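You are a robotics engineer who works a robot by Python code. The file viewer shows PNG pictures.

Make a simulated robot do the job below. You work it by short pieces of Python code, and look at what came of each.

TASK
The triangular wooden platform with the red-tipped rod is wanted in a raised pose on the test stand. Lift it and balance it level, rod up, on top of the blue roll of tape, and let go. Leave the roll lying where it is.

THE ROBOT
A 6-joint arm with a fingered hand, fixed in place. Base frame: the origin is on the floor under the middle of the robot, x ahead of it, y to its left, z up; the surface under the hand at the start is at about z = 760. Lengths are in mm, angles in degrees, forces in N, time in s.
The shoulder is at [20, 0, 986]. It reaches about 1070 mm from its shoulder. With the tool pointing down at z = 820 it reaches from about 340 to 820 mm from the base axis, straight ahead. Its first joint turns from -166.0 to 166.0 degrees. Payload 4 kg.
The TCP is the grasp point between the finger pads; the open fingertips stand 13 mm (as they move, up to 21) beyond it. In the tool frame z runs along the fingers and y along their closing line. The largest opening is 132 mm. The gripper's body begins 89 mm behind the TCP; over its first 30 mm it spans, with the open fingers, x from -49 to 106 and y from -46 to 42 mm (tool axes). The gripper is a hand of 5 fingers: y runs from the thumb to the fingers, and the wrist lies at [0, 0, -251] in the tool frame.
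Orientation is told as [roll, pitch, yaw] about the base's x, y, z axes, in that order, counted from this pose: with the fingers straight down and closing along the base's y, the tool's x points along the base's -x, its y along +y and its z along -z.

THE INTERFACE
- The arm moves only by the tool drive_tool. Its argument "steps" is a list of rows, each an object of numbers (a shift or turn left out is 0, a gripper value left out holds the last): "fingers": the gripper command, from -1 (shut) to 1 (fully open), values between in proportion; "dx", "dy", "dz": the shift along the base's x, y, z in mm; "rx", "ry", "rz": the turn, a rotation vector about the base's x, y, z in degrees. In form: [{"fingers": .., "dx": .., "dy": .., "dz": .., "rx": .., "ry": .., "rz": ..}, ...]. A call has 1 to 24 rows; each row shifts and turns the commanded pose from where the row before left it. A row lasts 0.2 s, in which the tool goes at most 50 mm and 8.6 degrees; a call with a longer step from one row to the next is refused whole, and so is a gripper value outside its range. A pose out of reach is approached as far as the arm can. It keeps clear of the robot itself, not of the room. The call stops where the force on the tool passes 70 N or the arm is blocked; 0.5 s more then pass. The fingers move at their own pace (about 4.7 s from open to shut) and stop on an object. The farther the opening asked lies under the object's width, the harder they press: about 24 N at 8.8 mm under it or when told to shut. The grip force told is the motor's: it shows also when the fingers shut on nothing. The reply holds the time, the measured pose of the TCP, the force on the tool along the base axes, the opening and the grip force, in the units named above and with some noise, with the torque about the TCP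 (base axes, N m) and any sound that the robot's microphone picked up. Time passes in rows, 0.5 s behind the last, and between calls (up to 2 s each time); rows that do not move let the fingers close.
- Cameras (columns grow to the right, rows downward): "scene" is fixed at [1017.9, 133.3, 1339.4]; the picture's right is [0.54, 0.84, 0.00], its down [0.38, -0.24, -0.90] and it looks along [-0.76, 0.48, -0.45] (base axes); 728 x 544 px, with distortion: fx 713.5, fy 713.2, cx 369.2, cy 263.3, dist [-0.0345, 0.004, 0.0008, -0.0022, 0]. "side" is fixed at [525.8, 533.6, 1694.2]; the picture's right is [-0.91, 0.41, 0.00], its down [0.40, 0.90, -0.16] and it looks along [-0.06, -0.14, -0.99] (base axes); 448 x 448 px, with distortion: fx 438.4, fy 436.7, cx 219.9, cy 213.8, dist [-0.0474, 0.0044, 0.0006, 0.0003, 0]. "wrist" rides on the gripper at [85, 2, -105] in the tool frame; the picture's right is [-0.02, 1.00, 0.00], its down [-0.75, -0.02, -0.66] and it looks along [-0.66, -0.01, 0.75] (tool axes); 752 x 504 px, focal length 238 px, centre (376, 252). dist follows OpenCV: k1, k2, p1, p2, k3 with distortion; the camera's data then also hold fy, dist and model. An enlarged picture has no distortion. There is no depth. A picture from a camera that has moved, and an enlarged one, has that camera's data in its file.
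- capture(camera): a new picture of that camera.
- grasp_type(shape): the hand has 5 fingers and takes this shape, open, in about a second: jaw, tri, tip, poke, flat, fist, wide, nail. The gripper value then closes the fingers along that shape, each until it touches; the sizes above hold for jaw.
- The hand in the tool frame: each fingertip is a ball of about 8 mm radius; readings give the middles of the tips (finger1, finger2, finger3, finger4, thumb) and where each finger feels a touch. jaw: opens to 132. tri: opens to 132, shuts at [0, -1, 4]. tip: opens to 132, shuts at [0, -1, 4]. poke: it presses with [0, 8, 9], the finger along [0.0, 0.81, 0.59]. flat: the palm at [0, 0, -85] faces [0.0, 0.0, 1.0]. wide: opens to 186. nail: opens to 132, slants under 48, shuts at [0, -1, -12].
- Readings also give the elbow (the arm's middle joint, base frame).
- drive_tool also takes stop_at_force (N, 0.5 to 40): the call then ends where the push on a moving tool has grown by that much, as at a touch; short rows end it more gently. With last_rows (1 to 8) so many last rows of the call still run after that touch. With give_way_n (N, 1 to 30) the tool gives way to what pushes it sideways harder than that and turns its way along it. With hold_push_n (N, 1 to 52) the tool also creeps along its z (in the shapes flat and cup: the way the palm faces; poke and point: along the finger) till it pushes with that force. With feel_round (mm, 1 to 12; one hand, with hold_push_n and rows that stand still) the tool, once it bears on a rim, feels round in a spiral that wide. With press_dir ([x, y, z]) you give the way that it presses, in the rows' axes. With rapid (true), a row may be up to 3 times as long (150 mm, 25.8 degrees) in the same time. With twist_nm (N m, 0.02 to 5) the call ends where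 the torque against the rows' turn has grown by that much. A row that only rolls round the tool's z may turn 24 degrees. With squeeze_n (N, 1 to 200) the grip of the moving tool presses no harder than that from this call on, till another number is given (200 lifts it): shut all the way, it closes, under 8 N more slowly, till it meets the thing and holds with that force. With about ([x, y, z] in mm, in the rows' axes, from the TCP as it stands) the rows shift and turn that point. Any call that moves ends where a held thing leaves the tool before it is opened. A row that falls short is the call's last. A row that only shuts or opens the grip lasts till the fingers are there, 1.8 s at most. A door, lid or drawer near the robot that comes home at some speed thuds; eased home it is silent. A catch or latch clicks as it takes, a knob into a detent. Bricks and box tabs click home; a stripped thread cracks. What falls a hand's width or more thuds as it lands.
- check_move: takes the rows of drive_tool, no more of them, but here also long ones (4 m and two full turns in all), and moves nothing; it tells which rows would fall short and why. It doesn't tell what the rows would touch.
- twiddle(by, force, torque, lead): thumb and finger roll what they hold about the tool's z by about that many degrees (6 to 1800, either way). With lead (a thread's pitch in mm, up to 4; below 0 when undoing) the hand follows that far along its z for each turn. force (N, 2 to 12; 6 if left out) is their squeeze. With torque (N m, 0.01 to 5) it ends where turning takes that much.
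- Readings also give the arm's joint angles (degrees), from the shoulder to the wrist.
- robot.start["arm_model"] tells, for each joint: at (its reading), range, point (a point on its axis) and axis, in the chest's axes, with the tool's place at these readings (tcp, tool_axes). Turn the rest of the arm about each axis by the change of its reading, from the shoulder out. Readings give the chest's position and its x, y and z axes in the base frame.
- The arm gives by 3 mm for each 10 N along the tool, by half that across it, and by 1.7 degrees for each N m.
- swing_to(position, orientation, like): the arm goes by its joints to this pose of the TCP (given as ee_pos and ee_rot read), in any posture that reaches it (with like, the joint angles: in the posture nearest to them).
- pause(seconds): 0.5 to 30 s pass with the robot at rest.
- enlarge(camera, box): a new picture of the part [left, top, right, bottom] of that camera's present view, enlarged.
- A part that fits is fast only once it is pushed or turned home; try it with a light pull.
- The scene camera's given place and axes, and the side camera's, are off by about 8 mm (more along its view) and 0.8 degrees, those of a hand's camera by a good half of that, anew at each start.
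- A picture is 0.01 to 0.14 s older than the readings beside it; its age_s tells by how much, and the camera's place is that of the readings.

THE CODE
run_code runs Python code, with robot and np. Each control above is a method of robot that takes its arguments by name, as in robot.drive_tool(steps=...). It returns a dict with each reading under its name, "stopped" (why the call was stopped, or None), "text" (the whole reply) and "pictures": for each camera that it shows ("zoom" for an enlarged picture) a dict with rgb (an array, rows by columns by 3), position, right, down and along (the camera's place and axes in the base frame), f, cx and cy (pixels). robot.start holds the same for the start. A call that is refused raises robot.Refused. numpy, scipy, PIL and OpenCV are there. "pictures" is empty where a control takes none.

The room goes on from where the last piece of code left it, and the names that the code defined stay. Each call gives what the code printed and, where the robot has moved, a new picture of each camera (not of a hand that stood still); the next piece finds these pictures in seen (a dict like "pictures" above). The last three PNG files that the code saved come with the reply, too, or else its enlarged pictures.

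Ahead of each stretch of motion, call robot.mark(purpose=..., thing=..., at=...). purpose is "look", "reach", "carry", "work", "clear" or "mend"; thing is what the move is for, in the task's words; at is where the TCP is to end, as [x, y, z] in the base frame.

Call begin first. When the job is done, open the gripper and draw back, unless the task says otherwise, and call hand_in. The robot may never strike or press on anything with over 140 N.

Request:
begin()

```text
The code runs in /workdir/runs/start0.
t: 0.0
ee_pos: [532.6, 228.3, 1086.3]
ee_rot: [0.1, 0.1, -0.1]
force: [-0.4, -1.4, -0.3]
wrist_torque: [0.0, 0.01, 0.02]
gripper_width: 131.9
grip_force: 0.2
shape: jaw
fingertips: [[34.1, 73.6, 5.5], [11.7, 73.4, 5.1], [-12.5, 74.3, 4.3], [-35.8, 73.7, 4.6], [-0.5, -76.1, 3.1]]
joint angles: [-24.0, 21.8, 0.0, 83.5, 0.0, 74.7, -66.0]
elbow: [210.7, 83.6, 1392.2]
chest position: [-1.4, 0.3, 985.9]
chest axes: [[1.0, 0.0, 0.0], [0.0, 1.0, 0.0], [0.0, 0.0, 1.0]]
at 0 s; pictures: scene, wrist, side
```

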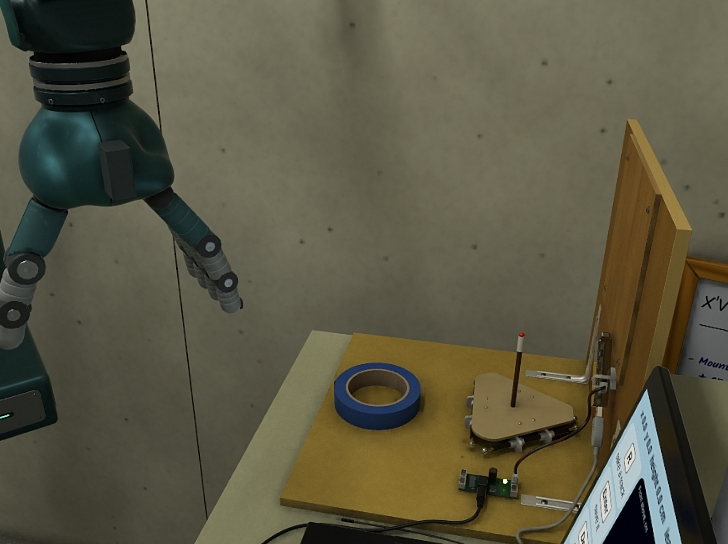

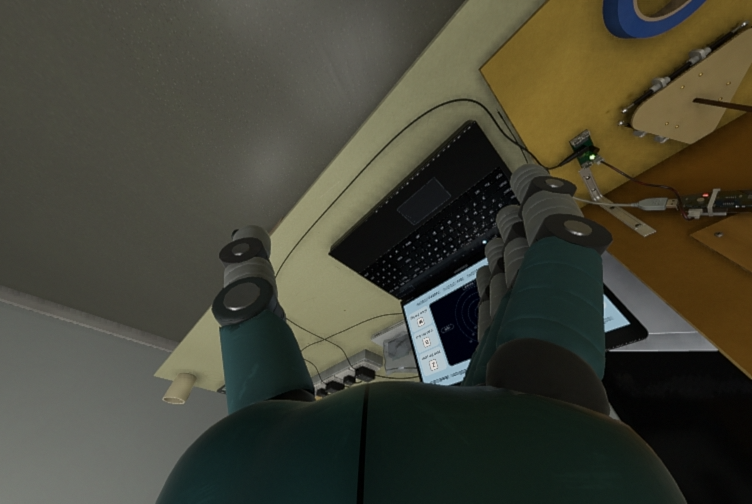

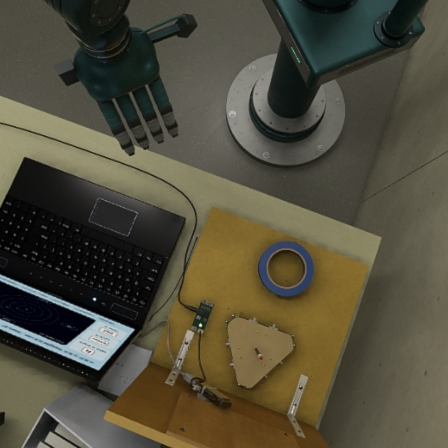

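```python
print(robot.start.keys())
print(robot.start['arm_model'])
for k,v in robot.start['pictures'].items():
    print(k,{a:b for a,b in v.items() if a!='rgb'})
z1=robot.enlarge(camera='scene',box=[440,320,620,480])
z2=robot.enlarge(camera='side',box=[205,295,315,405])
z3=robot.enlarge(camera='wrist',box=[592,0,752,160])
for z in (z1,z2,z3):
    print({a:b for a,b in z['pictures']['zoom'].items() if a!='rgb'}, z['pictures']['zoom']['rgb'].shape)
```

```text
dict_keys(['stopped', 'text', 't', 'ee_pos', 'ee_rot', 'force', 'wrist_torque', 'gripper_width', 'grip_force', 'shape', 'fingertips', 'joint angles', 'elbow', 'chest position', 'chest axes', 'pictures', 'arm_model'])
{'at': [-23.96, 21.8, 0.0, 83.46, -0.02, 74.74, -66.03], 'range': [[-164.0, 164.0], [-84.0, 118.0], [0.0, 0.0], [2.0, 147.0], [-84.0, 84.0], [-115.0, 115.0], [-172.0, 172.0]], 'point': [[20.0, 0.0, -176.1], [20.0, 0.0, 0.0], [66.3, 20.6, 126.7], [208.6, 83.8, 407.2], [459.1, 195.1, 374.2], [533.2, 228.1, 352.1], [533.2, 228.1, 282.1]], 'axis': [[0.0, 0.0, -1.0], [-0.406, 0.9139, 0.0], [0.0, 0.0, 0.0], [-0.406, 0.9139, 0.0], [-0.2406, -0.1069, -0.9647], [-0.4063, 0.9138, 0.0001], [0.0, 0.0001, -1.0]], 'slides': [False, False, False, False, False, False, False], 'tcp': [533.2, 228.1, 100.7], 'tool_axes': [[-1.0, 0.0, 0.0], [0.0, 1.0, 0.0001], [0.0, 0.0001, -1.0]]}
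scene {'position': array([1017.9,  133.3, 1339.4]), 'right': array([0.5352, 0.8447, 0.    ]), 'down': array([ 0.3767, -0.2387, -0.895 ]), 'along': array([-0.756 ,  0.4791, -0.446 ]), 'f': 713.5, 'cx': 369.2, 'cy': 263.3, 'fy': 713.2, 'dist': array([-0.0345,  0.004 ,  0.0008, -0.0022,  0.    ]), 'model': 'radial', 'age_s': 0.093}
wrist {'position': array([ 448.3,  229.9, 1191.5]), 'right': array([ 0.0214,  0.9998, -0.0012]), 'down': array([ 0.7534, -0.0152,  0.6574]), 'along': array([ 0.6573, -0.015 , -0.7535]), 'f': 237.5, 'cx': 376.0, 'cy': 252.0, 'age_s': 0.073}
side {'position': array([ 525.8,  533.6, 1694.2]), 'right': array([-0.9136,  0.4065,  0.    ]), 'down': array([ 0.4015,  0.9023, -0.1567]), 'along': array([-0.0637, -0.1432, -0.9876]), 'f': 438.4, 'cx': 219.9, 'cy': 213.8, 'fy': 436.7, 'dist': array([-0.0474,  0.0044,  0.0006,  0.0003,  0.    ]), 'model': 'radial', 'age_s': 0.077}
{'position': array([1017.9,  133.3, 1339.4]), 'right': array([0.5352, 0.8447, 0.    ]), 'down': array([ 0.3767, -0.2387, -0.895 ]), 'along': array([-0.756 ,  0.4791, -0.446 ]), 'f': 2394.6, 'cx': -180.2, 'cy': -190.7, 'age_s': 0.093} (543, 728, 3)
{'position': array([ 525.8,  533.6, 1694.2]), 'right': array([-0.9136,  0.4065,  0.    ]), 'down': array([ 0.4015,  0.9023, -0.1567]), 'along': array([-0.0637, -0.1432, -0.9876]), 'f': 1749.4, 'cx': 62.2, 'cy': -325.9, 'age_s': 0.077} (448, 448, 3)
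{'position': array([ 448.3,  229.9, 1191.5]), 'right': array([ 0.0214,  0.9998, -0.0012]), 'down': array([ 0.7534, -0.0152,  0.6574]), 'along': array([ 0.6573, -0.015 , -0.7535]), 'f': 748.3, 'cx': -432.4, 'cy': 793.8, 'age_s': 0.073} (504, 752, 3)
at 0 s; pictures: 002_zoom.png, 003_zoom.png, 004_zoom.png
```

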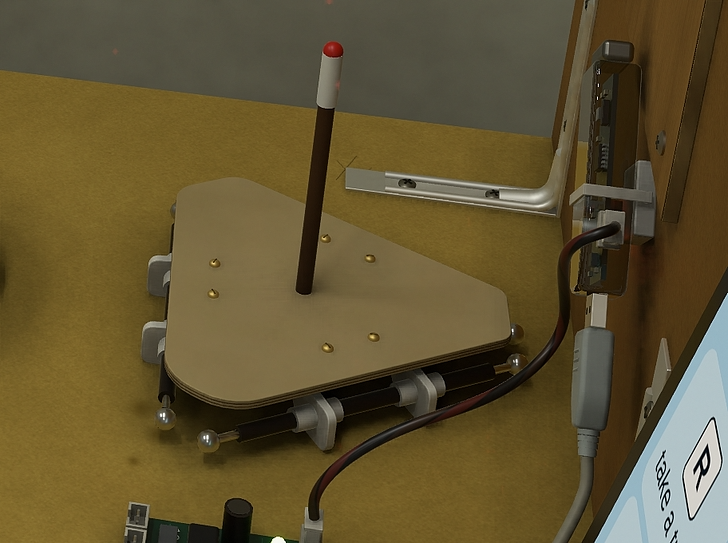

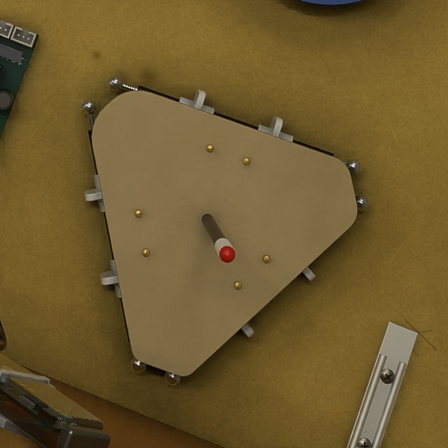

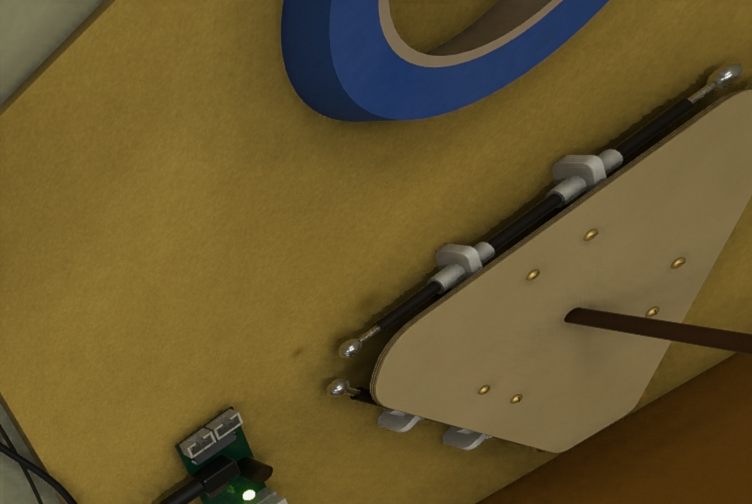

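```python
Z={}
Z['sc_p']=z1['pictures']['zoom'];Z['si_p']=z2['pictures']['zoom'];Z['wr_p']=z3['pictures']['zoom']
Z['sc_t']=robot.enlarge(camera='scene',box=[315,345,445,442])['pictures']['zoom']
Z['si_t']=robot.enlarge(camera='side',box=[248,230,324,306])['pictures']['zoom']
Z['si_a']=robot.enlarge(camera='side',box=[130,200,378,448])['pictures']['zoom']
```

```text
at 0 s; pictures: 005_zoom.png, 006_zoom.png, 007_zoom.png
```

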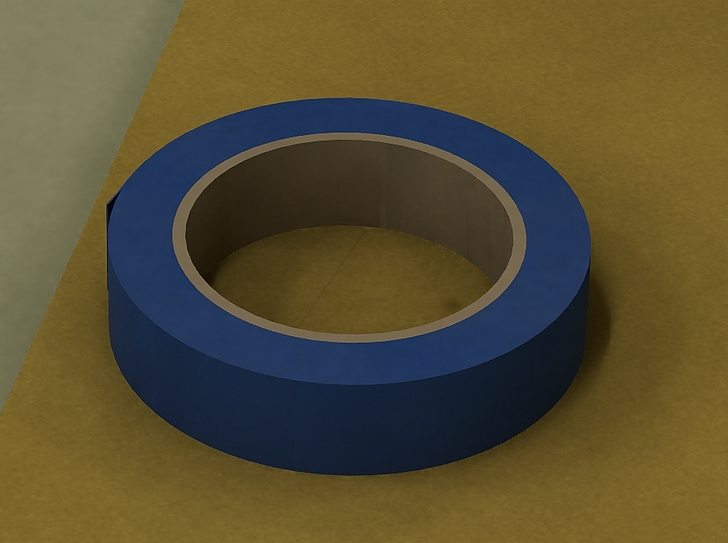

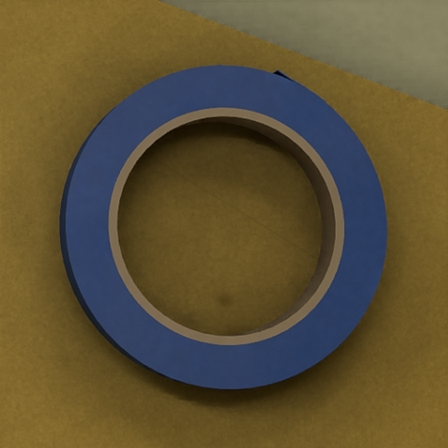

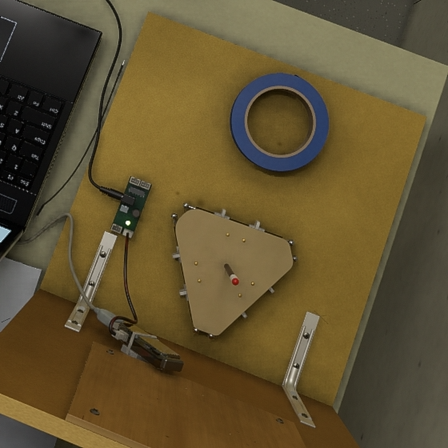

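```python
import cv2
def ray(c,u,v):
    if 'dist' in c:
        K=np.array([[c['f'],0,c['cx']],[0,c.get('fy',c['f']),c['cy']],[0,0,1]])
        x,y=cv2.undistortPoints(np.array([[[u,v]]],float),K,np.array(c['dist']))[0,0]
    else:
        x=(u-c['cx'])/c['f'];y=(v-c['cy'])/c['f']
    d=x*np.array(c['right'])+y*np.array(c['down'])+np.array(c['along'])
    return np.array(c['position'],float),d/np.linalg.norm(d)
def tri(*obs):
    A=np.zeros((3,3));b=np.zeros(3);R=[ray(*o) for o in obs]
    for p,d in R:
        M=np.eye(3)-np.outer(d,d);A+=M;b+=M@p
    X=np.linalg.solve(A,b)
    return X.round(1),[round(float(np.linalg.norm(np.cross(X-p,d))),1) for p,d in R]
def onz(c,u,v,z):
    p,d=ray(c,u,v);return (p+d*(z-p[2])/d[2])
def proj(c,X):
    d=np.array(X,float)-c['position']
    x=d@c['right']/(d@c['along']);y=d@c['down']/(d@c['along'])
    if 'dist' in c:
        k1,k2,p1,p2,k3=c['dist'];r=x*x+y*y;s=1+k1*r+k2*r*r
        x,y=x*s+2*p1*x*y+p2*(r+2*x*x),y*s+p1*(r+2*y*y)+2*p2*x*y
    return np.array([c['cx']+c['f']*x,c['cy']+c.get('fy',c['f'])*y])
S=robot.start['pictures']
a,b,w=Z['sc_p'],Z['si_p'],Z['wr_p']
pts={
'tip':[(a,333,49),(b,227,254)],
'base':[(a,305,290),(b,207,219),(w,572,316)],
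's1':[(a,213,294),(b,210,148),(w,533,275)],
's2':[(a,215,263),(b,246.5,161),(w,591,235)],
's3':[(a,326,238),(b,266.5,259),(w,679,263)],
's4':[(a,370,258),(b,238,285),(w,653,312)],
's5':[(a,373,337),(b,145.5,252.5),(w,516,399)],
's6':[(a,327,348),(b,138.5,213.5),(w,484,390)],
'ballA':[(a,166,419),(b,114,83),(w,349,348)],
'ballB':[(a,208,440),(b,89,106),(w,337,389)],
}
for k,o in pts.items():
    print(k,tri(*o), tri(*o[:2]), tri(*o[1:]) if len(o)>2 else '')
print('tape',tri((Z['sc_t'],349.5,235),(Z['si_t'],226.5,226.5)))
print('board corner',tri((S['scene'],280,499),(S['side'],212,208),(S['wrist'],481,68)))
print('board corner',tri((S['scene'],354,334),(S['side'],368,264)))
print('wall top',tri((S['scene'],691,231),(S['side'],104,419)),tri((S['scene'],677,230),(S['side'],108,411)))
```

```text
tip (array([508.4, 679.9, 884.3]), [6.6, 6.6]) (array([508.4, 679.9, 884.3]), [6.6, 6.6]) 
base (array([513.7, 677.4, 789.9]), [11.7, 5.8, 7.3]) (array([508.6, 679.8, 777.9]), [7.0, 7.0]) (array([515.5, 682. , 794.5]), [2.1, 2.1])
s1 (array([497.8, 646.8, 790.2]), [11.7, 5.7, 7.3]) (array([492.6, 648.6, 778.5]), [7.2, 7.2]) (array([499.7, 651.6, 794.7]), [2.0, 2.0])
s2 (array([483.9, 659.9, 790.1]), [11.8, 5.8, 7.4]) (array([478.4, 662. , 778.2]), [7.2, 7.2]) (array([485.8, 664.8, 794.6]), [2.1, 2.1])
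s3 (array([494.5, 706.4, 790.2]), [12.2, 6.1, 7.4]) (array([489. , 709.3, 777.9]), [7.5, 7.5]) (array([496.5, 711.4, 794.7]), [2.0, 2.0])
s4 (array([512.7, 711.8, 790.3]), [12.2, 6.1, 7.5]) (array([507.3, 714.9, 777.9]), [7.5, 7.5]) (array([514.7, 716.8, 794.8]), [2.1, 2.1])
s5 (array([547.8, 679.1, 790.6]), [11.9, 6.1, 7.1]) (array([543.3, 681.6, 778.8]), [7.5, 7.5]) (array([549.8, 684.1, 794.8]), [1.9, 1.9])
s6 (array([543.5, 660.8, 790.5]), [11.8, 6.0, 7.2]) (array([538.8, 663. , 778.7]), [7.4, 7.4]) (array([545.4, 665.7, 794.7]), [2.0, 2.0])
ballA (array([528.4, 599.8, 774.2]), [11.1, 5.4, 6.7]) (array([524.2, 600.7, 763.7]), [7.0, 7.0]) (array([530. , 604.6, 778.2]), [1.5, 1.5])
ballB (array([545.4, 604.7, 775.2]), [11.3, 5.7, 7.0]) (array([540.7, 606. , 763.9]), [7.0, 7.0]) (array([547. , 609.5, 779.4]), [2.2, 2.2])
tape (array([382.8, 557. , 777.1]), [7.0, 7.0])
board corner (array([474.6, 374.1, 759. ]), [11.0, 5.4, 6.0])
board corner (array([213.7, 622.1, 747.3]), [6.0, 6.0])
wall top (array([ 724.7,  627.1, 1114.1]), [5.2, 5.2]) (array([ 716.7,  620.2, 1113.5]), [5.1, 5.1])
at 0 s; pictures: none, as the robot has not moved
```

```python
Z['sc_c']=robot.enlarge(camera='scene',box=[460,392,560,467])['pictures']['zoom']
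Z['wr_c']=robot.enlarge(camera='wrist',box=[615,30,735,120])['pictures']['zoom']
Z['sc_h']=robot.enlarge(camera='scene',box=[0,160,270,362])['pictures']['zoom']
```

```text
at 0 s; pictures: 008_zoom.png, 009_zoom.png, 010_zoom.png
```

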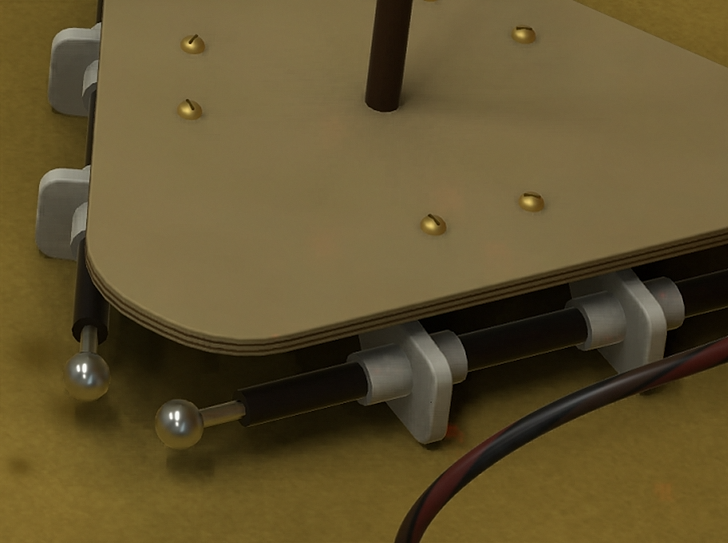

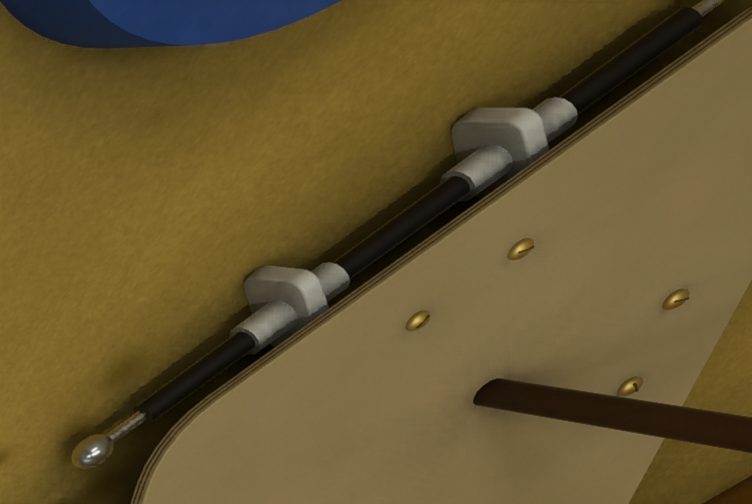

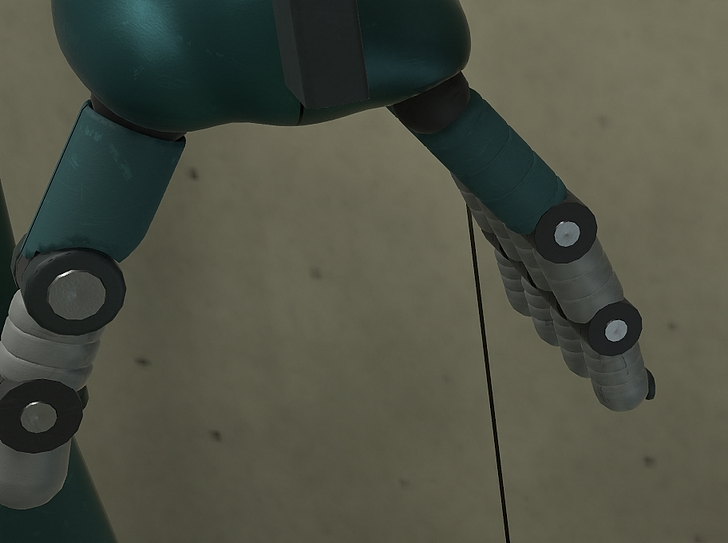

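```python
Z['si_h']=robot.enlarge(camera='side',box=[45,0,210,165])['pictures']['zoom']
Z['si_b']=robot.enlarge(camera='side',box=[215,35,355,175])['pictures']['zoom']
Z['wr_h']=robot.enlarge(camera='wrist',box=[190,120,640,420])['pictures']['zoom']
```

```text
at 0 s; pictures: 011_zoom.png, 012_zoom.png, 013_zoom.png
```

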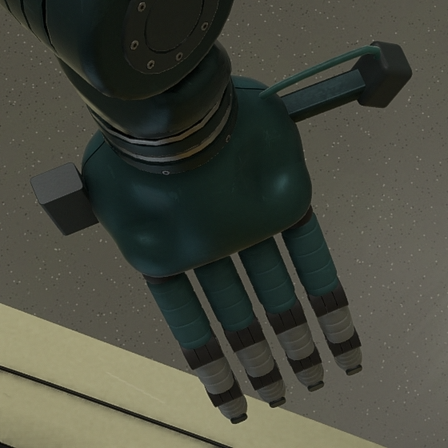

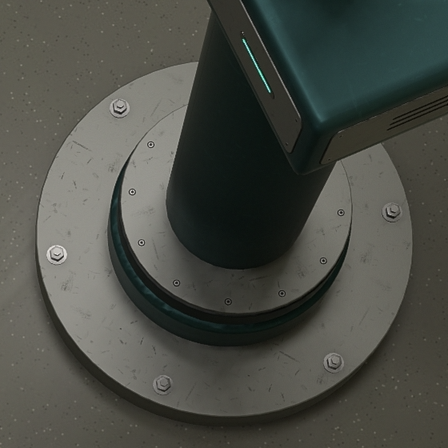

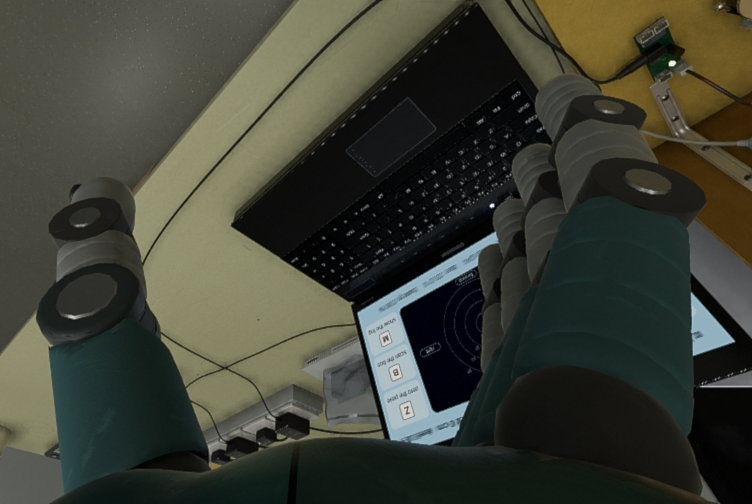

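```python
from scipy.spatial.transform import Rotation as Rot
from scipy.optimize import least_squares
R0=np.diag([-1.,1,-1])
def Rtool(rpy): return Rot.from_euler('xyz',rpy,degrees=True).as_matrix()@R0
def tag(c,name,Rt=None):
    c['name']=name; c['Rt']=np.eye(3) if Rt is None else Rt; return c
Rs=Rtool(robot.start['ee_rot'])
for k in Z: tag(Z[k],{'sc':'scene','si':'side','wr':'wrist'}[k[:2]],Rs if k[:2]=='wr' else None)
for k in S: tag(S[k],k,Rs if k=='wrist' else None)
names=['scene','side','wrist']
def corr(c,P):
    i=names.index(c['name']);p=P[6*i:6*i+6];Rt=c['Rt']
    dR=Rot.from_rotvec(Rt@p[3:],degrees=True).as_matrix()
    d={k:v for k,v in c.items()}
    d['position']=np.array(c['position'])+Rt@p[:3]
    for k in('right','down','along'): d[k]=dR@np.array(c[k])
    return d
pts['tape']=[(Z['sc_t'],349.5,235),(Z['si_t'],226.5,226.5)]
pts['bc1']=[(S['scene'],280,499),(Z['si_a'],149,13),(S['wrist'],481,68)]
pts['bc2']=[(S['scene'],354,334),(Z['si_a'],426,115)]
pts['wt1']=[(S['scene'],691,231),(S['side'],104,419)]
T0=np.array([533.0,228.2,1086.5])
known=[]
for x,sc,si in [(-35,(620,385),(234,409)),(-12,(586,353),(272,393)),(12,(556,323),(311,377)),(35,(529,295),(349,361))]:
    X=T0+R0@np.array([x,74,5.])
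    known+= [(X,Z['sc_h'],*sc,1.5),(X,Z['si_h'],*si,1.5)]
    print(proj(Z['sc_h'],X).round(),sc,proj(Z['si_h'],X).round(),si)
X=T0+R0@np.array([0,-76,3.]);print(proj(Z['sc_h'],X));known.append((X,Z['sc_h'],26,468,2))
print(proj(Z['si_b'],[0,0,20]),proj(Z['si_b'],[20,0,20]))
def BA(pts,known,extra=None):
    keys=list(pts)
    x0=np.r_[np.zeros(18),np.concatenate([tri(*pts[k])[0] for k in keys])]
    def res(x):
        P=x[:18];Xs=dict(zip(keys,x[18:].reshape(-1,3)))
        r=list(P/np.array([6,6,6,.6,.6,.6]*2+[3,3,3,.35,.35,.35]))
        for k in keys:
            for c,u,v in pts[k]:
                p,d=ray(corr(c,P),u,v);r+=list(np.cross(Xs[k]-p,d)/(0.6 if 'dist' not in c and c['f']>300 else 2))
        for X,c,u,v,s in known:
            p,d=ray(corr(c,P),u,v);r+=list(np.cross(X-p,d)/s)
        r+=list((Xs['tip']-Xs['base'])[:2]/0.7)
        r.append((Xs['bc1'][2]-Xs['bc2'][2])/1)
        zs=np.array([Xs['s%d'%i][2] for i in range(1,7)]);r+=list((zs-zs.mean())/0.3)
        if extra: r+=extra(P,Xs)
        return np.array(r)
    s=least_squares(res,x0)
    print('cost',s.cost);print(s.x[:18].reshape(3,6).round(2))
    Xs=dict(zip(keys,s.x[18:].reshape(-1,3)))
    sd=np.sqrt(np.diag(np.linalg.inv(s.jac.T@s.jac)))[18:].reshape(-1,3)
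    for k,e in zip(keys,sd): print(k,Xs[k].round(1),e.round(1))
    return s.x[:18],Xs
P,Xs=BA(pts,known)
print(proj(corr(Z['si_b'],P),[0,0,20]),proj(corr(Z['si_b'],P),[20,0,20]))
```

```text
[643. 353.] (620, 385) [231. 403.] (234, 409)
[612. 320.] (586, 353) [270. 386.] (272, 393)
[581. 289.] (556, 323) [310. 370.] (311, 377)
[553. 261.] (529, 295) [348. 353.] (349, 361)
[ 45.52094837 440.5248278 ]
[222.56491685 234.74329209] [208.46036005 240.76461084]
cost 5.094332700382382
[[ 0.66  1.82  5.48  0.63  0.19 -0.38]
 [ 1.44  0.12  1.71 -0.29  0.12 -0.19]
 [ 1.12 -0.73 -0.73 -0.03  0.11 -0.18]]
tip [513.6 677.8 902.6] [2.3 2.9 3. ]
base [513.7 677.8 798.5] [2.4 3.  3.7]
s1 [497.9 647.2 798.9] [2.4 2.8 3.7]
s2 [484.1 660.2 798.9] [2.4 2.9 3.7]
s3 [494.8 706.6 798.9] [2.5 3.3 3.7]
s4 [512.8 712.  798.9] [2.5 3.3 3.7]
s5 [547.6 679.5 798.9] [2.4 3.1 3.7]
s6 [543.3 661.2 798.9] [2.3 2.9 3.7]
ballA [528.1 600.3 783.1] [2.2 2.6 3.6]
ballB [544.9 605.2 783.9] [2.2 2.6 3.6]
tape [389.3 557.9 797.5] [2.5 2.4 3.6]
bc1 [474.  375.3 770.5] [1.9 1.7 4.2]
bc2 [224.  622.5 770.5] [3.8 3.1 4.3]
wt1 [ 726.3  625.6 1126. ] [2.6 3.  2.9]
[221.52201124 242.11395412] [207.47689271 248.15826811]
at 0 s; pictures: none, as the robot has not moved
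```

```python
C={k:corr(v,P) for k,v in Z.items()}
tz=Xs['tape'][2]
for nm,uv in [('out',(387,226)),('out',(66,226)),('out',(226,65)),('out',(226,389)),('in',(335,226)),('in',(118,226))]:
    print(nm,np.linalg.norm(onz(C['si_t'],*uv,tz)-Xs['tape']).round(1))
Xf=onz(C['sc_t'],350,384,tz);print('front top',Xf, [ (h,proj(C['sc_t'],Xf-[0,0,h]).round()) for h in (24,26,28,30)])
B=Xs['base']
for uv in [(203,91),(280,118),(85,196),(101,281),(252,335),(313,279)]:
    X=onz(C['si_p'],*uv,783);d=X-B;print('clip outer',d.round(1),np.hypot(*d[:2]).round(1),np.degrees(np.arctan2(d[1],d[0])).round())
bl=[]
for uv in [(114,83),(89,106),(353,166),(362,203),(138,366),(173,378)]:
    X=onz(C['si_p'],*uv,783.5);d=X-B;bl.append(d);print('ball',d.round(1),np.hypot(*d[:2]).round(1))
print(np.mean(bl,0))
for uv in [(432,445),(420,441),(387,403)]:
    X=onz(C['sc_c'],*uv,771);d=X-B;print('clip bottom',d.round(1),np.hypot(*d[:2]).round(1))
print('rod dia',35/C['sc_c']['f']*((B-C['sc_c']['position'])@C['sc_c']['along']))
e=Xs['bc2']-Xs['bc1'];e/=np.linalg.norm(e);n=np.array([e[1],-e[0],0]);print(e,n,np.degrees(np.arctan2(n[1],n[0])))
Sc={k:corr(v,P) for k,v in S.items()}
for uv in [(677,230),(628,120),(691,231),(637,120)]:
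    X=onz(Sc['scene'],*uv,1126);print('wall',X.round(),((X-B)@n).round(),((X-B)@e).round())
print('tape rel',((Xs['tape']-B)@n).round(),((Xs['tape']-B)@e).round())
print('box on hand',tri((C['sc_h'],368,99),(C['si_h'],65,236)))
print('white sleeve bottom',[(h,proj(C['sc_p'],Xs['tip']-[0,0,h]).round()) for h in (15,20,25)])
```

```text
out 55.9
out 56.0
out 56.2
out 55.9
in 37.7
in 37.8
front top [435.16633798 527.53697185 797.54041938] [(24, array([349., 471.])), (26, array([349., 478.])), (28, array([349., 486.])), (30, array([349., 493.]))]
clip outer [-25.  -55.5 -15.5] 60.9 -114.0
clip outer [-55.  -27.4 -15.5] 61.5 -154.0
clip outer [ 51.  -33.  -15.5] 60.8 -33.0
clip outer [ 60.6   7.7 -15.5] 61.1 7.0
clip outer [  2.7  61.9 -15.5] 62.0 88.0
clip outer [-36.6  50.2 -15.5] 62.1 126.0
ball [ 14.7 -77.7 -15. ] 79.1
ball [ 31.  -72.5 -15. ] 78.9
ball [-78.6   9.  -15. ] 79.1
ball [-74.9  27.1 -15. ] 79.6
ball [ 60.5  52.  -15. ] 79.8
ball [ 47.1  64.2 -15. ] 79.6
[ -0.03291459   0.33808333 -14.96417797]
clip bottom [ 47.5 -30.  -27.5] 56.1
clip bottom [ 45.7 -31.  -27.5] 55.2
clip bottom [ 35.8 -29.1 -27.5] 46.1
rod dia 6.078444456158692
[-7.10941281e-01  7.03251374e-01  1.97756568e-05] [0.70325137 0.71094128 0.        ] 45.311552214988396
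wall [ 719.  618. 1126.] 102.0 -188.0
wall [ 472.  864. 1126.] 104.0 161.0
wall [ 727.  626. 1126.] 113.0 -188.0
wall [ 478.  874. 1126.] 115.0 164.0
tape rel -173.0 4.0
box on hand (array([ 600.6,  235.5, 1191.8]), [1.4, 1.4])
white sleeve bottom [(15, array([329.,  85.])), (20, array([327.,  97.])), (25, array([326., 109.]))]
at 0 s; pictures: none, as the robot has not moved
```

```python
def ease(n):
    t=np.linspace(0,1,n+1);return (1-np.cos(np.pi*t))/2
def bez(ctrl,s):
    c=[np.array(p,float) for p in ctrl]
    while len(c)>1: c=[(1-s)*p+s*q for p,q in zip(c[:-1],c[1:])]
    return c[0]
def mkrows(ctrl,n,rv=(0,0,0),f=None):
    s=ease(n);rows=[]
    for i in range(n):
        d=bez(ctrl,s[i+1])-bez(ctrl,s[i]);r=np.array(rv)*(s[i+1]-s[i])
        row=dict(dx=d[0],dy=d[1],dz=d[2],rx=r[0],ry=r[1],rz=r[2])
        row={k:round(float(v),3) for k,v in row.items()}
        if f is not None: row['fingers']=float(f)
        rows.append(row)
    return rows
def fo(wd): return -1+2*wd/132
RPY=[0,-58,50];Rg=Rtool(RPY)
rodpt=np.array([B[0],B[1],875.])
G=rodpt+5*Rg[:,2]
PRE=G-70*Rg[:,2]
rv=Rot.from_matrix(Rg@Rtool([0,0,0]).T).as_rotvec(degrees=True)
rows=mkrows([T0,PRE-70*Rg[:,2],PRE],18,rv,fo(50))
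print(G,PRE,rv,max(np.linalg.norm([r['dx'],r['dy'],r['dz']]) for r in rows),max(np.linalg.norm([r['rx'],r['ry'],r['rz']]) for r in rows))
d=G-PRE;D=Xs['tape']-B
print(robot.check_move(steps=rows+[dict(dx=d[0],dy=d[1],dz=d[2]),dict(dz=50),dict(dx=D[0],dy=D[1]),dict(dz=-25),dict(dx=-60,dy=-70,dz=100)])['text'])
print('cam corner at grasp',G+Rg@np.array([106,0,-89]))
```

```text
[516.40945409 681.00499537 872.35040368] [478.25141749 635.53001817 909.44475218] [ 25.24889757 -54.14643557  45.55021698] 46.918138720541755 6.522751719941516
every row is in reach
fingertips at the last pose, as now bent (base frame): [[266.0, 528.0, 965.0], [274.0, 537.0, 984.0], [282.0, 547.0, 1005.0], [290.0, 556.0, 1024.0], [392.0, 444.0, 996.0]]
cam corner at grasp [431.78792918 580.15698905 829.62012   ]
at 0 s; pictures: scene, wrist, side
```

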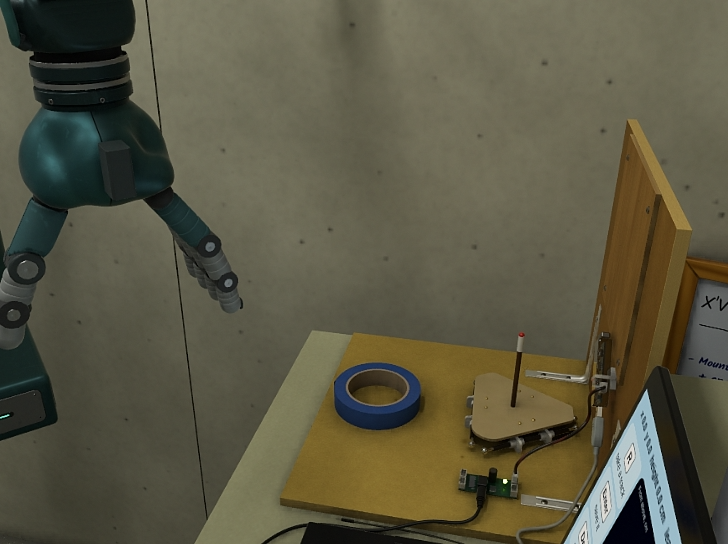

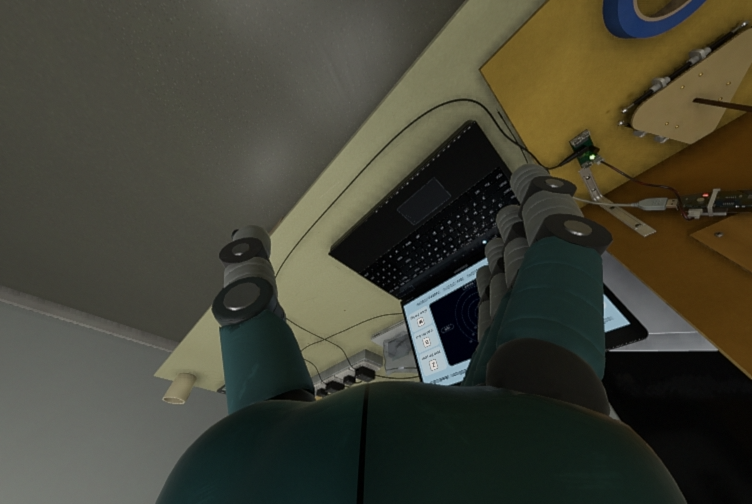

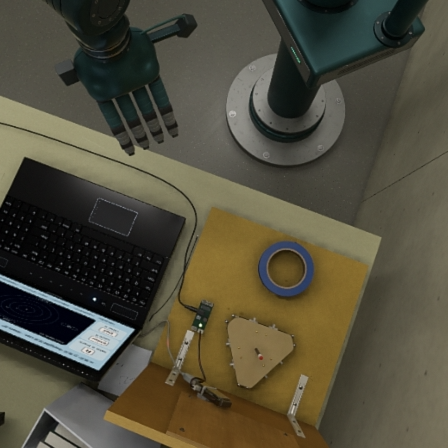

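```python
robot.mark(purpose='reach',thing='red-tipped rod of the triangular wooden platform',at=[round(float(v),1) for v in G])
r=robot.drive_tool(steps=rows);print(r['text']);r1=r
cmd=PRE.copy()
```

```text
t: 4.0
ee_pos: [476.8, 635.9, 909.2]
ee_rot: [-0.1, -57.9, 50.2]
force: [-0.1, -0.6, -0.3]
wrist_torque: [-0.01, 0.03, -0.01]
gripper_width: 50.4
grip_force: 0.1
shape: jaw
fingertips: [[35.0, 32.9, 5.8], [12.3, 32.2, 5.1], [-12.1, 33.4, 4.7], [-36.0, 33.5, 4.8], [-0.5, -36.0, 3.0]]
joint angles: [-56.7, 40.5, 0.0, 102.9, 6.1, -21.1, -84.3]
elbow: [199.9, 271.6, 1305.1]
joints allow a turn about the tool's z of: [250.0, -80.0]
chest position: [-1.4, 0.3, 985.9]
chest axes: [[1.0, 0.0, 0.0], [0.0, 1.0, 0.0], [0.0, 0.0, 1.0]]
at 4 s; pictures: scene, wrist, side
```

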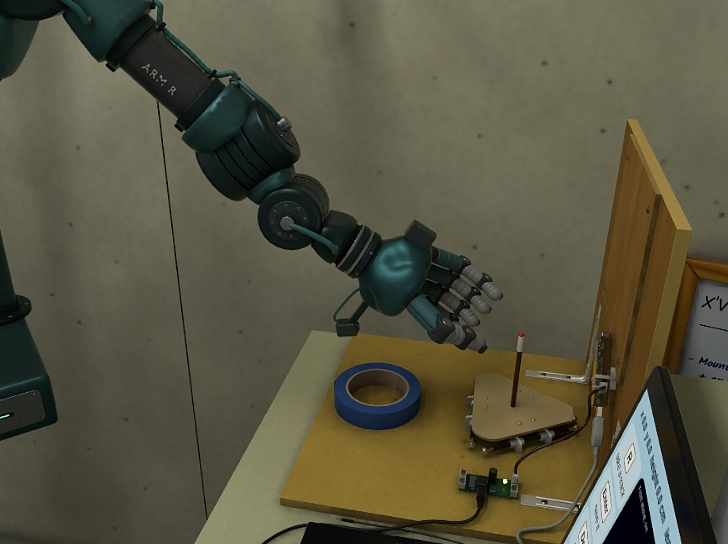

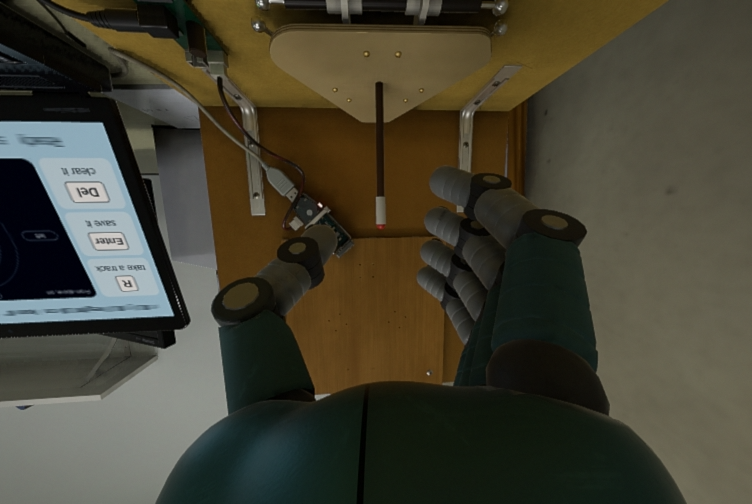

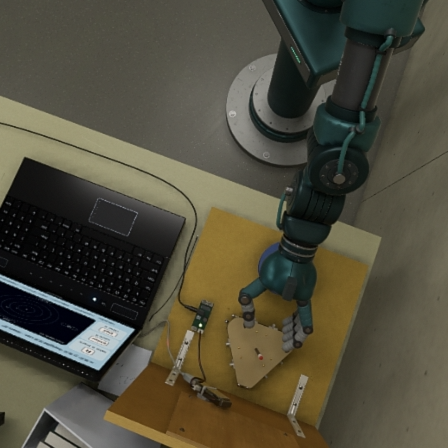

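```python
def zoom(cam,box,key):
    z=robot.enlarge(camera=cam,box=box);c=z['pictures']['zoom']
    Z[key]=tag(c,cam,Rtool(r['ee_rot']) if cam=='wrist' else None)
    print(key,z.get('ee_pos'),z.get('ee_rot'),c['position'],c['along'],c['f']);return c
W1=tag(dict(seen['wrist']),'wrist',Rtool(r['ee_rot']))
print(W1['position'],W1['along'])
zoom('scene',[410,245,560,375],'sc_h2')
zoom('side',[228,285,318,375],'si_h2')
zoom('wrist',[230,0,530,300],'wr_h2');
```

```text
[390.8 534.2 893.5] [0.6435 0.7487 0.1591]
sc_h2 None None [1017.9  133.3 1339.4] [-0.756   0.4791 -0.446 ] 2966.3
si_h2 None None [ 525.8  533.6 1694.2] [-0.0637 -0.1432 -0.9876] 2145.7
wr_h2 None None [390.8 534.2 893.5] [0.6435 0.7487 0.1591] 399.1
at 4 s; pictures: 018_zoom.png, 019_zoom.png, 020_zoom.png
```

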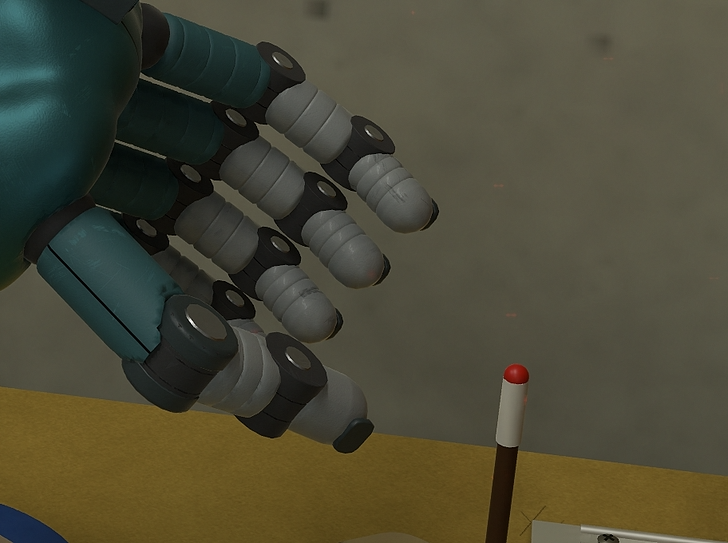

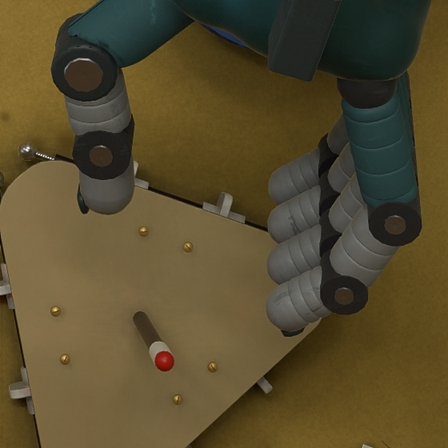

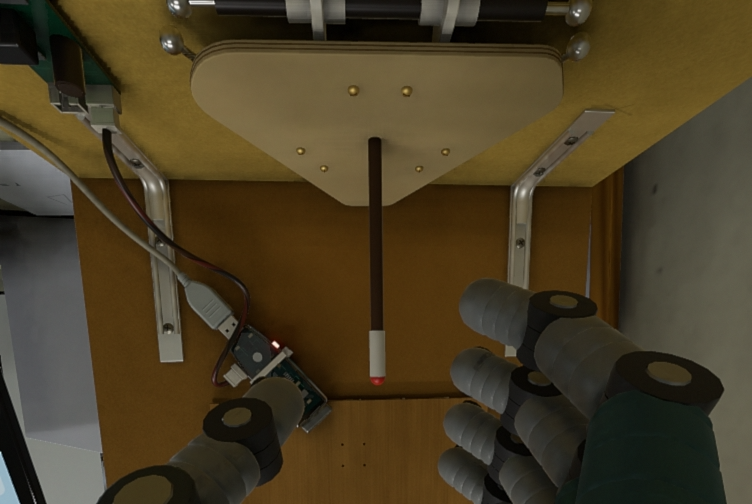

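```python
w2=Z['wr_h2']
for k,uv in dict(tip=(377.5,379),base=(375,139.5),s1=(353,91),s2=(406,91.5),s3=(445,152),s4=(420,169),s5=(324,168.5),s6=(300,151),ballA=(178,6),ballB=(172,43)).items():
    pts[k]=[o for o in pts[k] if o[0] is not w2]+[(w2,*uv)]
pts['ballC']=[(b,353,166),(w,727,75),(w2,578,11)]
pts['ballD']=[(b,362,203),(w2,578,47)]
pts['tip']=[(Z['sc_h2'],515.5,376),(Z['si_h2'],164,360.5),(w2,377.5,379)]
R1=Rtool(r1['ee_rot'])
print('TCP from cam',W1['position']-R1@np.array([85,2,-105]),'start',S['wrist']['position']-Rs@np.array([85,2,-105]))
T1=np.array(r1['ee_pos'])*0.6+PRE*0.4
known2=list(known)
for x,sc,si,wr in [(-35,(406,206),(289,310),(456,467)),(-12,(358,262),(289,267),(464,424)),(12,(311,317),(289,226),(474,372)),(35,None,(289,186),(487,307))]:
    X=T1+R1@np.array([x,33,5.])
    for key,uv in (('sc_h2',sc),('si_h2',si),('wr_h2',wr)):
        if uv: known2.append((X,Z[key],*uv,1.0));print(key,uv,proj(corr(Z[key],P),X).round())
X=T1+R1@np.array([0,-35.5,3.])
for key,uv in (('sc_h2',(336,404)),('si_h2',(107,188)),('wr_h2',(277,404))):
    known2.append((X,Z[key],*uv,1.5));print(key,uv,proj(corr(Z[key],P),X).round())
P,Xs=BA(pts,known2)
print(Xs['tape']-Xs['base'])
```

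```text
TCP from cam [478.32476879 635.83973673 909.71045238] start [ 533.11330526  227.93523246 1086.34847629]
sc_h2 (406, 206) [406. 205.]
si_h2 (289, 310) [293. 310.]
wr_h2 (456, 467) [454. 467.]
sc_h2 (358, 262) [358. 261.]
si_h2 (289, 267) [293. 267.]
wr_h2 (464, 424) [462. 424.]
sc_h2 (311, 317) [309. 318.]
si_h2 (289, 226) [293. 225.]
wr_h2 (474, 372) [472. 369.]
si_h2 (289, 186) [293. 187.]
wr_h2 (487, 307) [484. 303.]
sc_h2 (336, 404) [330. 410.]
si_h2 (107, 188) [109. 188.]
wr_h2 (277, 404) [269. 404.]
cost 10.357334454861533
[[ 1.91  2.52  6.23  0.59  0.19 -0.27]
 [ 1.19  0.69  2.99 -0.3   0.16 -0.07]
 [ 3.23 -1.84 -2.84  0.08  0.13 -0.11]]
tip [512.2 678.7 901.1] [0.5 0.6 0.6]
base [512.3 678.8 796.8] [0.5 0.7 0.7]
s1 [496.5 648.  797.6] [0.5 0.7 0.6]
s2 [482.7 661.  797.6] [0.5 0.7 0.6]
s3 [493.4 707.5 797.6] [0.5 0.7 0.6]
s4 [511.4 713.1 797.6] [0.5 0.7 0.6]
s5 [546.5 680.4 797.6] [0.5 0.7 0.6]
s6 [542.2 661.9 797.6] [0.5 0.7 0.6]
ballA [527.  600.9 782. ] [0.6 0.7 0.8]
ballB [543.8 606.1 782.2] [0.6 0.7 0.8]
tape [387.9 558.2 796.3] [0.9 0.8 1.4]
bc1 [473.1 375.1 768.8] [1.1 1.  2.3]
bc2 [221.8 622.7 768.8] [1.3 1.1 2.3]
wt1 [ 725.9  626.7 1125.8] [1.8 2.3 2.5]
ballC [433.5 687.6 781.7] [0.5 0.9 1. ]
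ballD [437.5 705.8 780.8] [0.6 1.  1. ]
[-124.34400094 -120.65320979   -0.53083672]
at 4 s; pictures: none, as the robot has not moved
```

```python
r=robot.grasp_type(shape='tip');print(r['text'])
```

```text
t: 4.9
ee_pos: [476.8, 635.8, 909.2]
ee_rot: [0.0, -58.0, 50.1]
force: [-0.1, -0.5, -0.1]
wrist_torque: [0.03, 0.01, 0.01]
gripper_width: 132.0
grip_force: 0.0
shape: tip
fingertips: [[35.3, 95.5, -6.5], [11.4, 72.6, 6.5], [-12.6, 73.0, 6.4], [-34.9, 94.6, -5.6], [-0.3, -71.9, 4.7]]
joint angles: [-56.7, 40.5, 0.0, 102.9, 6.1, -21.1, -84.3]
elbow: [199.9, 271.6, 1305.1]
chest position: [-1.4, 0.3, 985.9]
chest axes: [[1.0, 0.0, 0.0], [0.0, 1.0, 0.0], [0.0, 0.0, 1.0]]
at 5 s; pictures: scene, wrist, side
```

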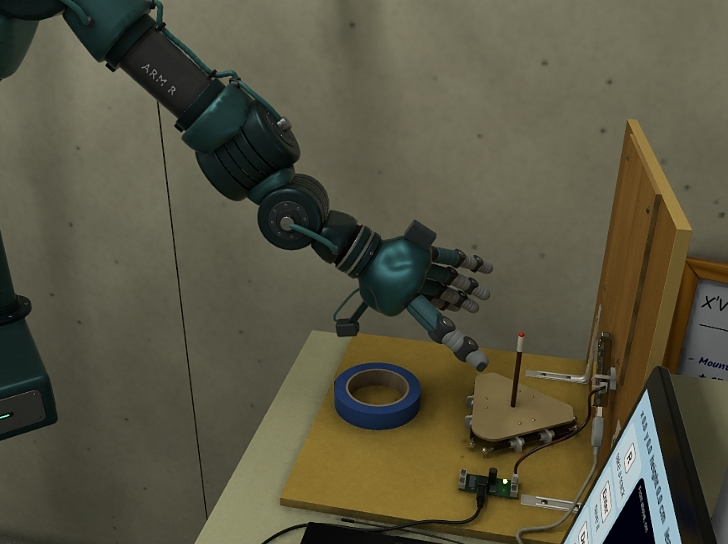

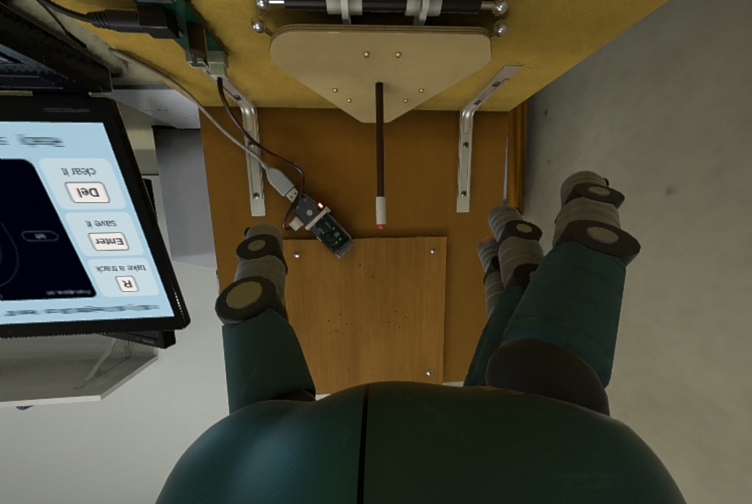

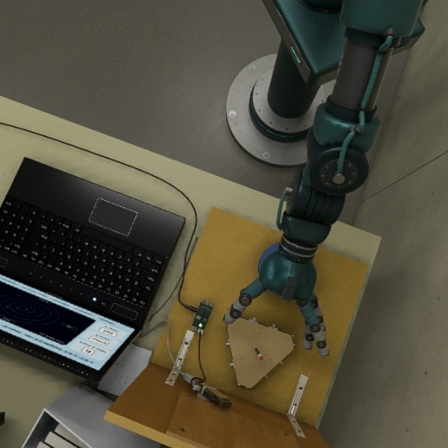

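```python
RPY2=[0,-72,50];Rg2=Rtool(RPY2)
rodpt=np.array([512.2,678.7,884.])
G=rodpt-Rg2@np.array([0,-1,4.])
print(G,'cam low',G+Rg2@np.array([112,0,-119]),G+Rg2@np.array([106,0,-89]))
rv=Rot.from_matrix(Rg2@Rg.T).as_rotvec(degrees=True)
rows=mkrows([T1,G],18,rv,fo(24))
print(robot.check_move(steps=rows)['text'])
robot.mark(purpose='reach',thing='red-tipped rod of the triangular wooden platform',at=[round(float(v),1) for v in G])
r=robot.drive_tool(steps=rows);print(r['text']);r2=r
zoom('scene',[450,280,580,378],'sc_h3')
zoom('side',[222,310,298,386],'si_h3')
zoom('wrist',[290,150,490,300],'wr_h3');
```

```text
[508.98864618 676.42858137 885.23606798] cam low [413.99387509 563.21822165 815.49076048] [433.5254892  586.49509294 811.92658975]
every row is in reach
fingertips at the last pose, as now bent (base frame): [[426.0, 724.0, 854.0], [455.0, 725.0, 872.0], [460.0, 730.0, 895.0], [440.0, 741.0, 920.0], [568.0, 633.0, 884.0]]
t: 8.7
ee_pos: [509.1, 675.3, 884.8]
ee_rot: [0.1, -71.8, 50.0]
force: [-0.9, -0.2, 0.6]
wrist_torque: [-0.02, 0.0, 0.0]
gripper_width: 24.7
grip_force: 0.2
shape: tip
fingertips: [[34.9, 103.3, -12.6], [11.9, 18.7, 5.0], [-12.4, 18.4, 5.1], [-34.9, 102.4, -12.4], [-0.2, -22.0, 2.9]]
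joint angles: [-56.8, 50.2, 0.0, 98.2, 8.3, -39.8, -82.5]
elbow: [225.0, 311.8, 1242.7]
joints allow a turn about the tool's z of: [250.0, -90.0]
chest position: [-1.4, 0.3, 985.9]
chest axes: [[1.0, 0.0, 0.0], [0.0, 1.0, 0.0], [0.0, 0.0, 1.0]]
sc_h3 None None [1017.9  133.3 1339.4] [-0.756   0.4791 -0.446 ] 3929.8
si_h3 None None [ 525.8  533.6 1694.2] [-0.0637 -0.1432 -0.9876] 2532.2
wr_h3 None None [428.1 581.1 837.9] [0.6013 0.6976 0.3896] 798.1
at 9 s; pictures: scene, wrist, side, 025_zoom.png, 026_zoom.png, 027_zoom.png
```

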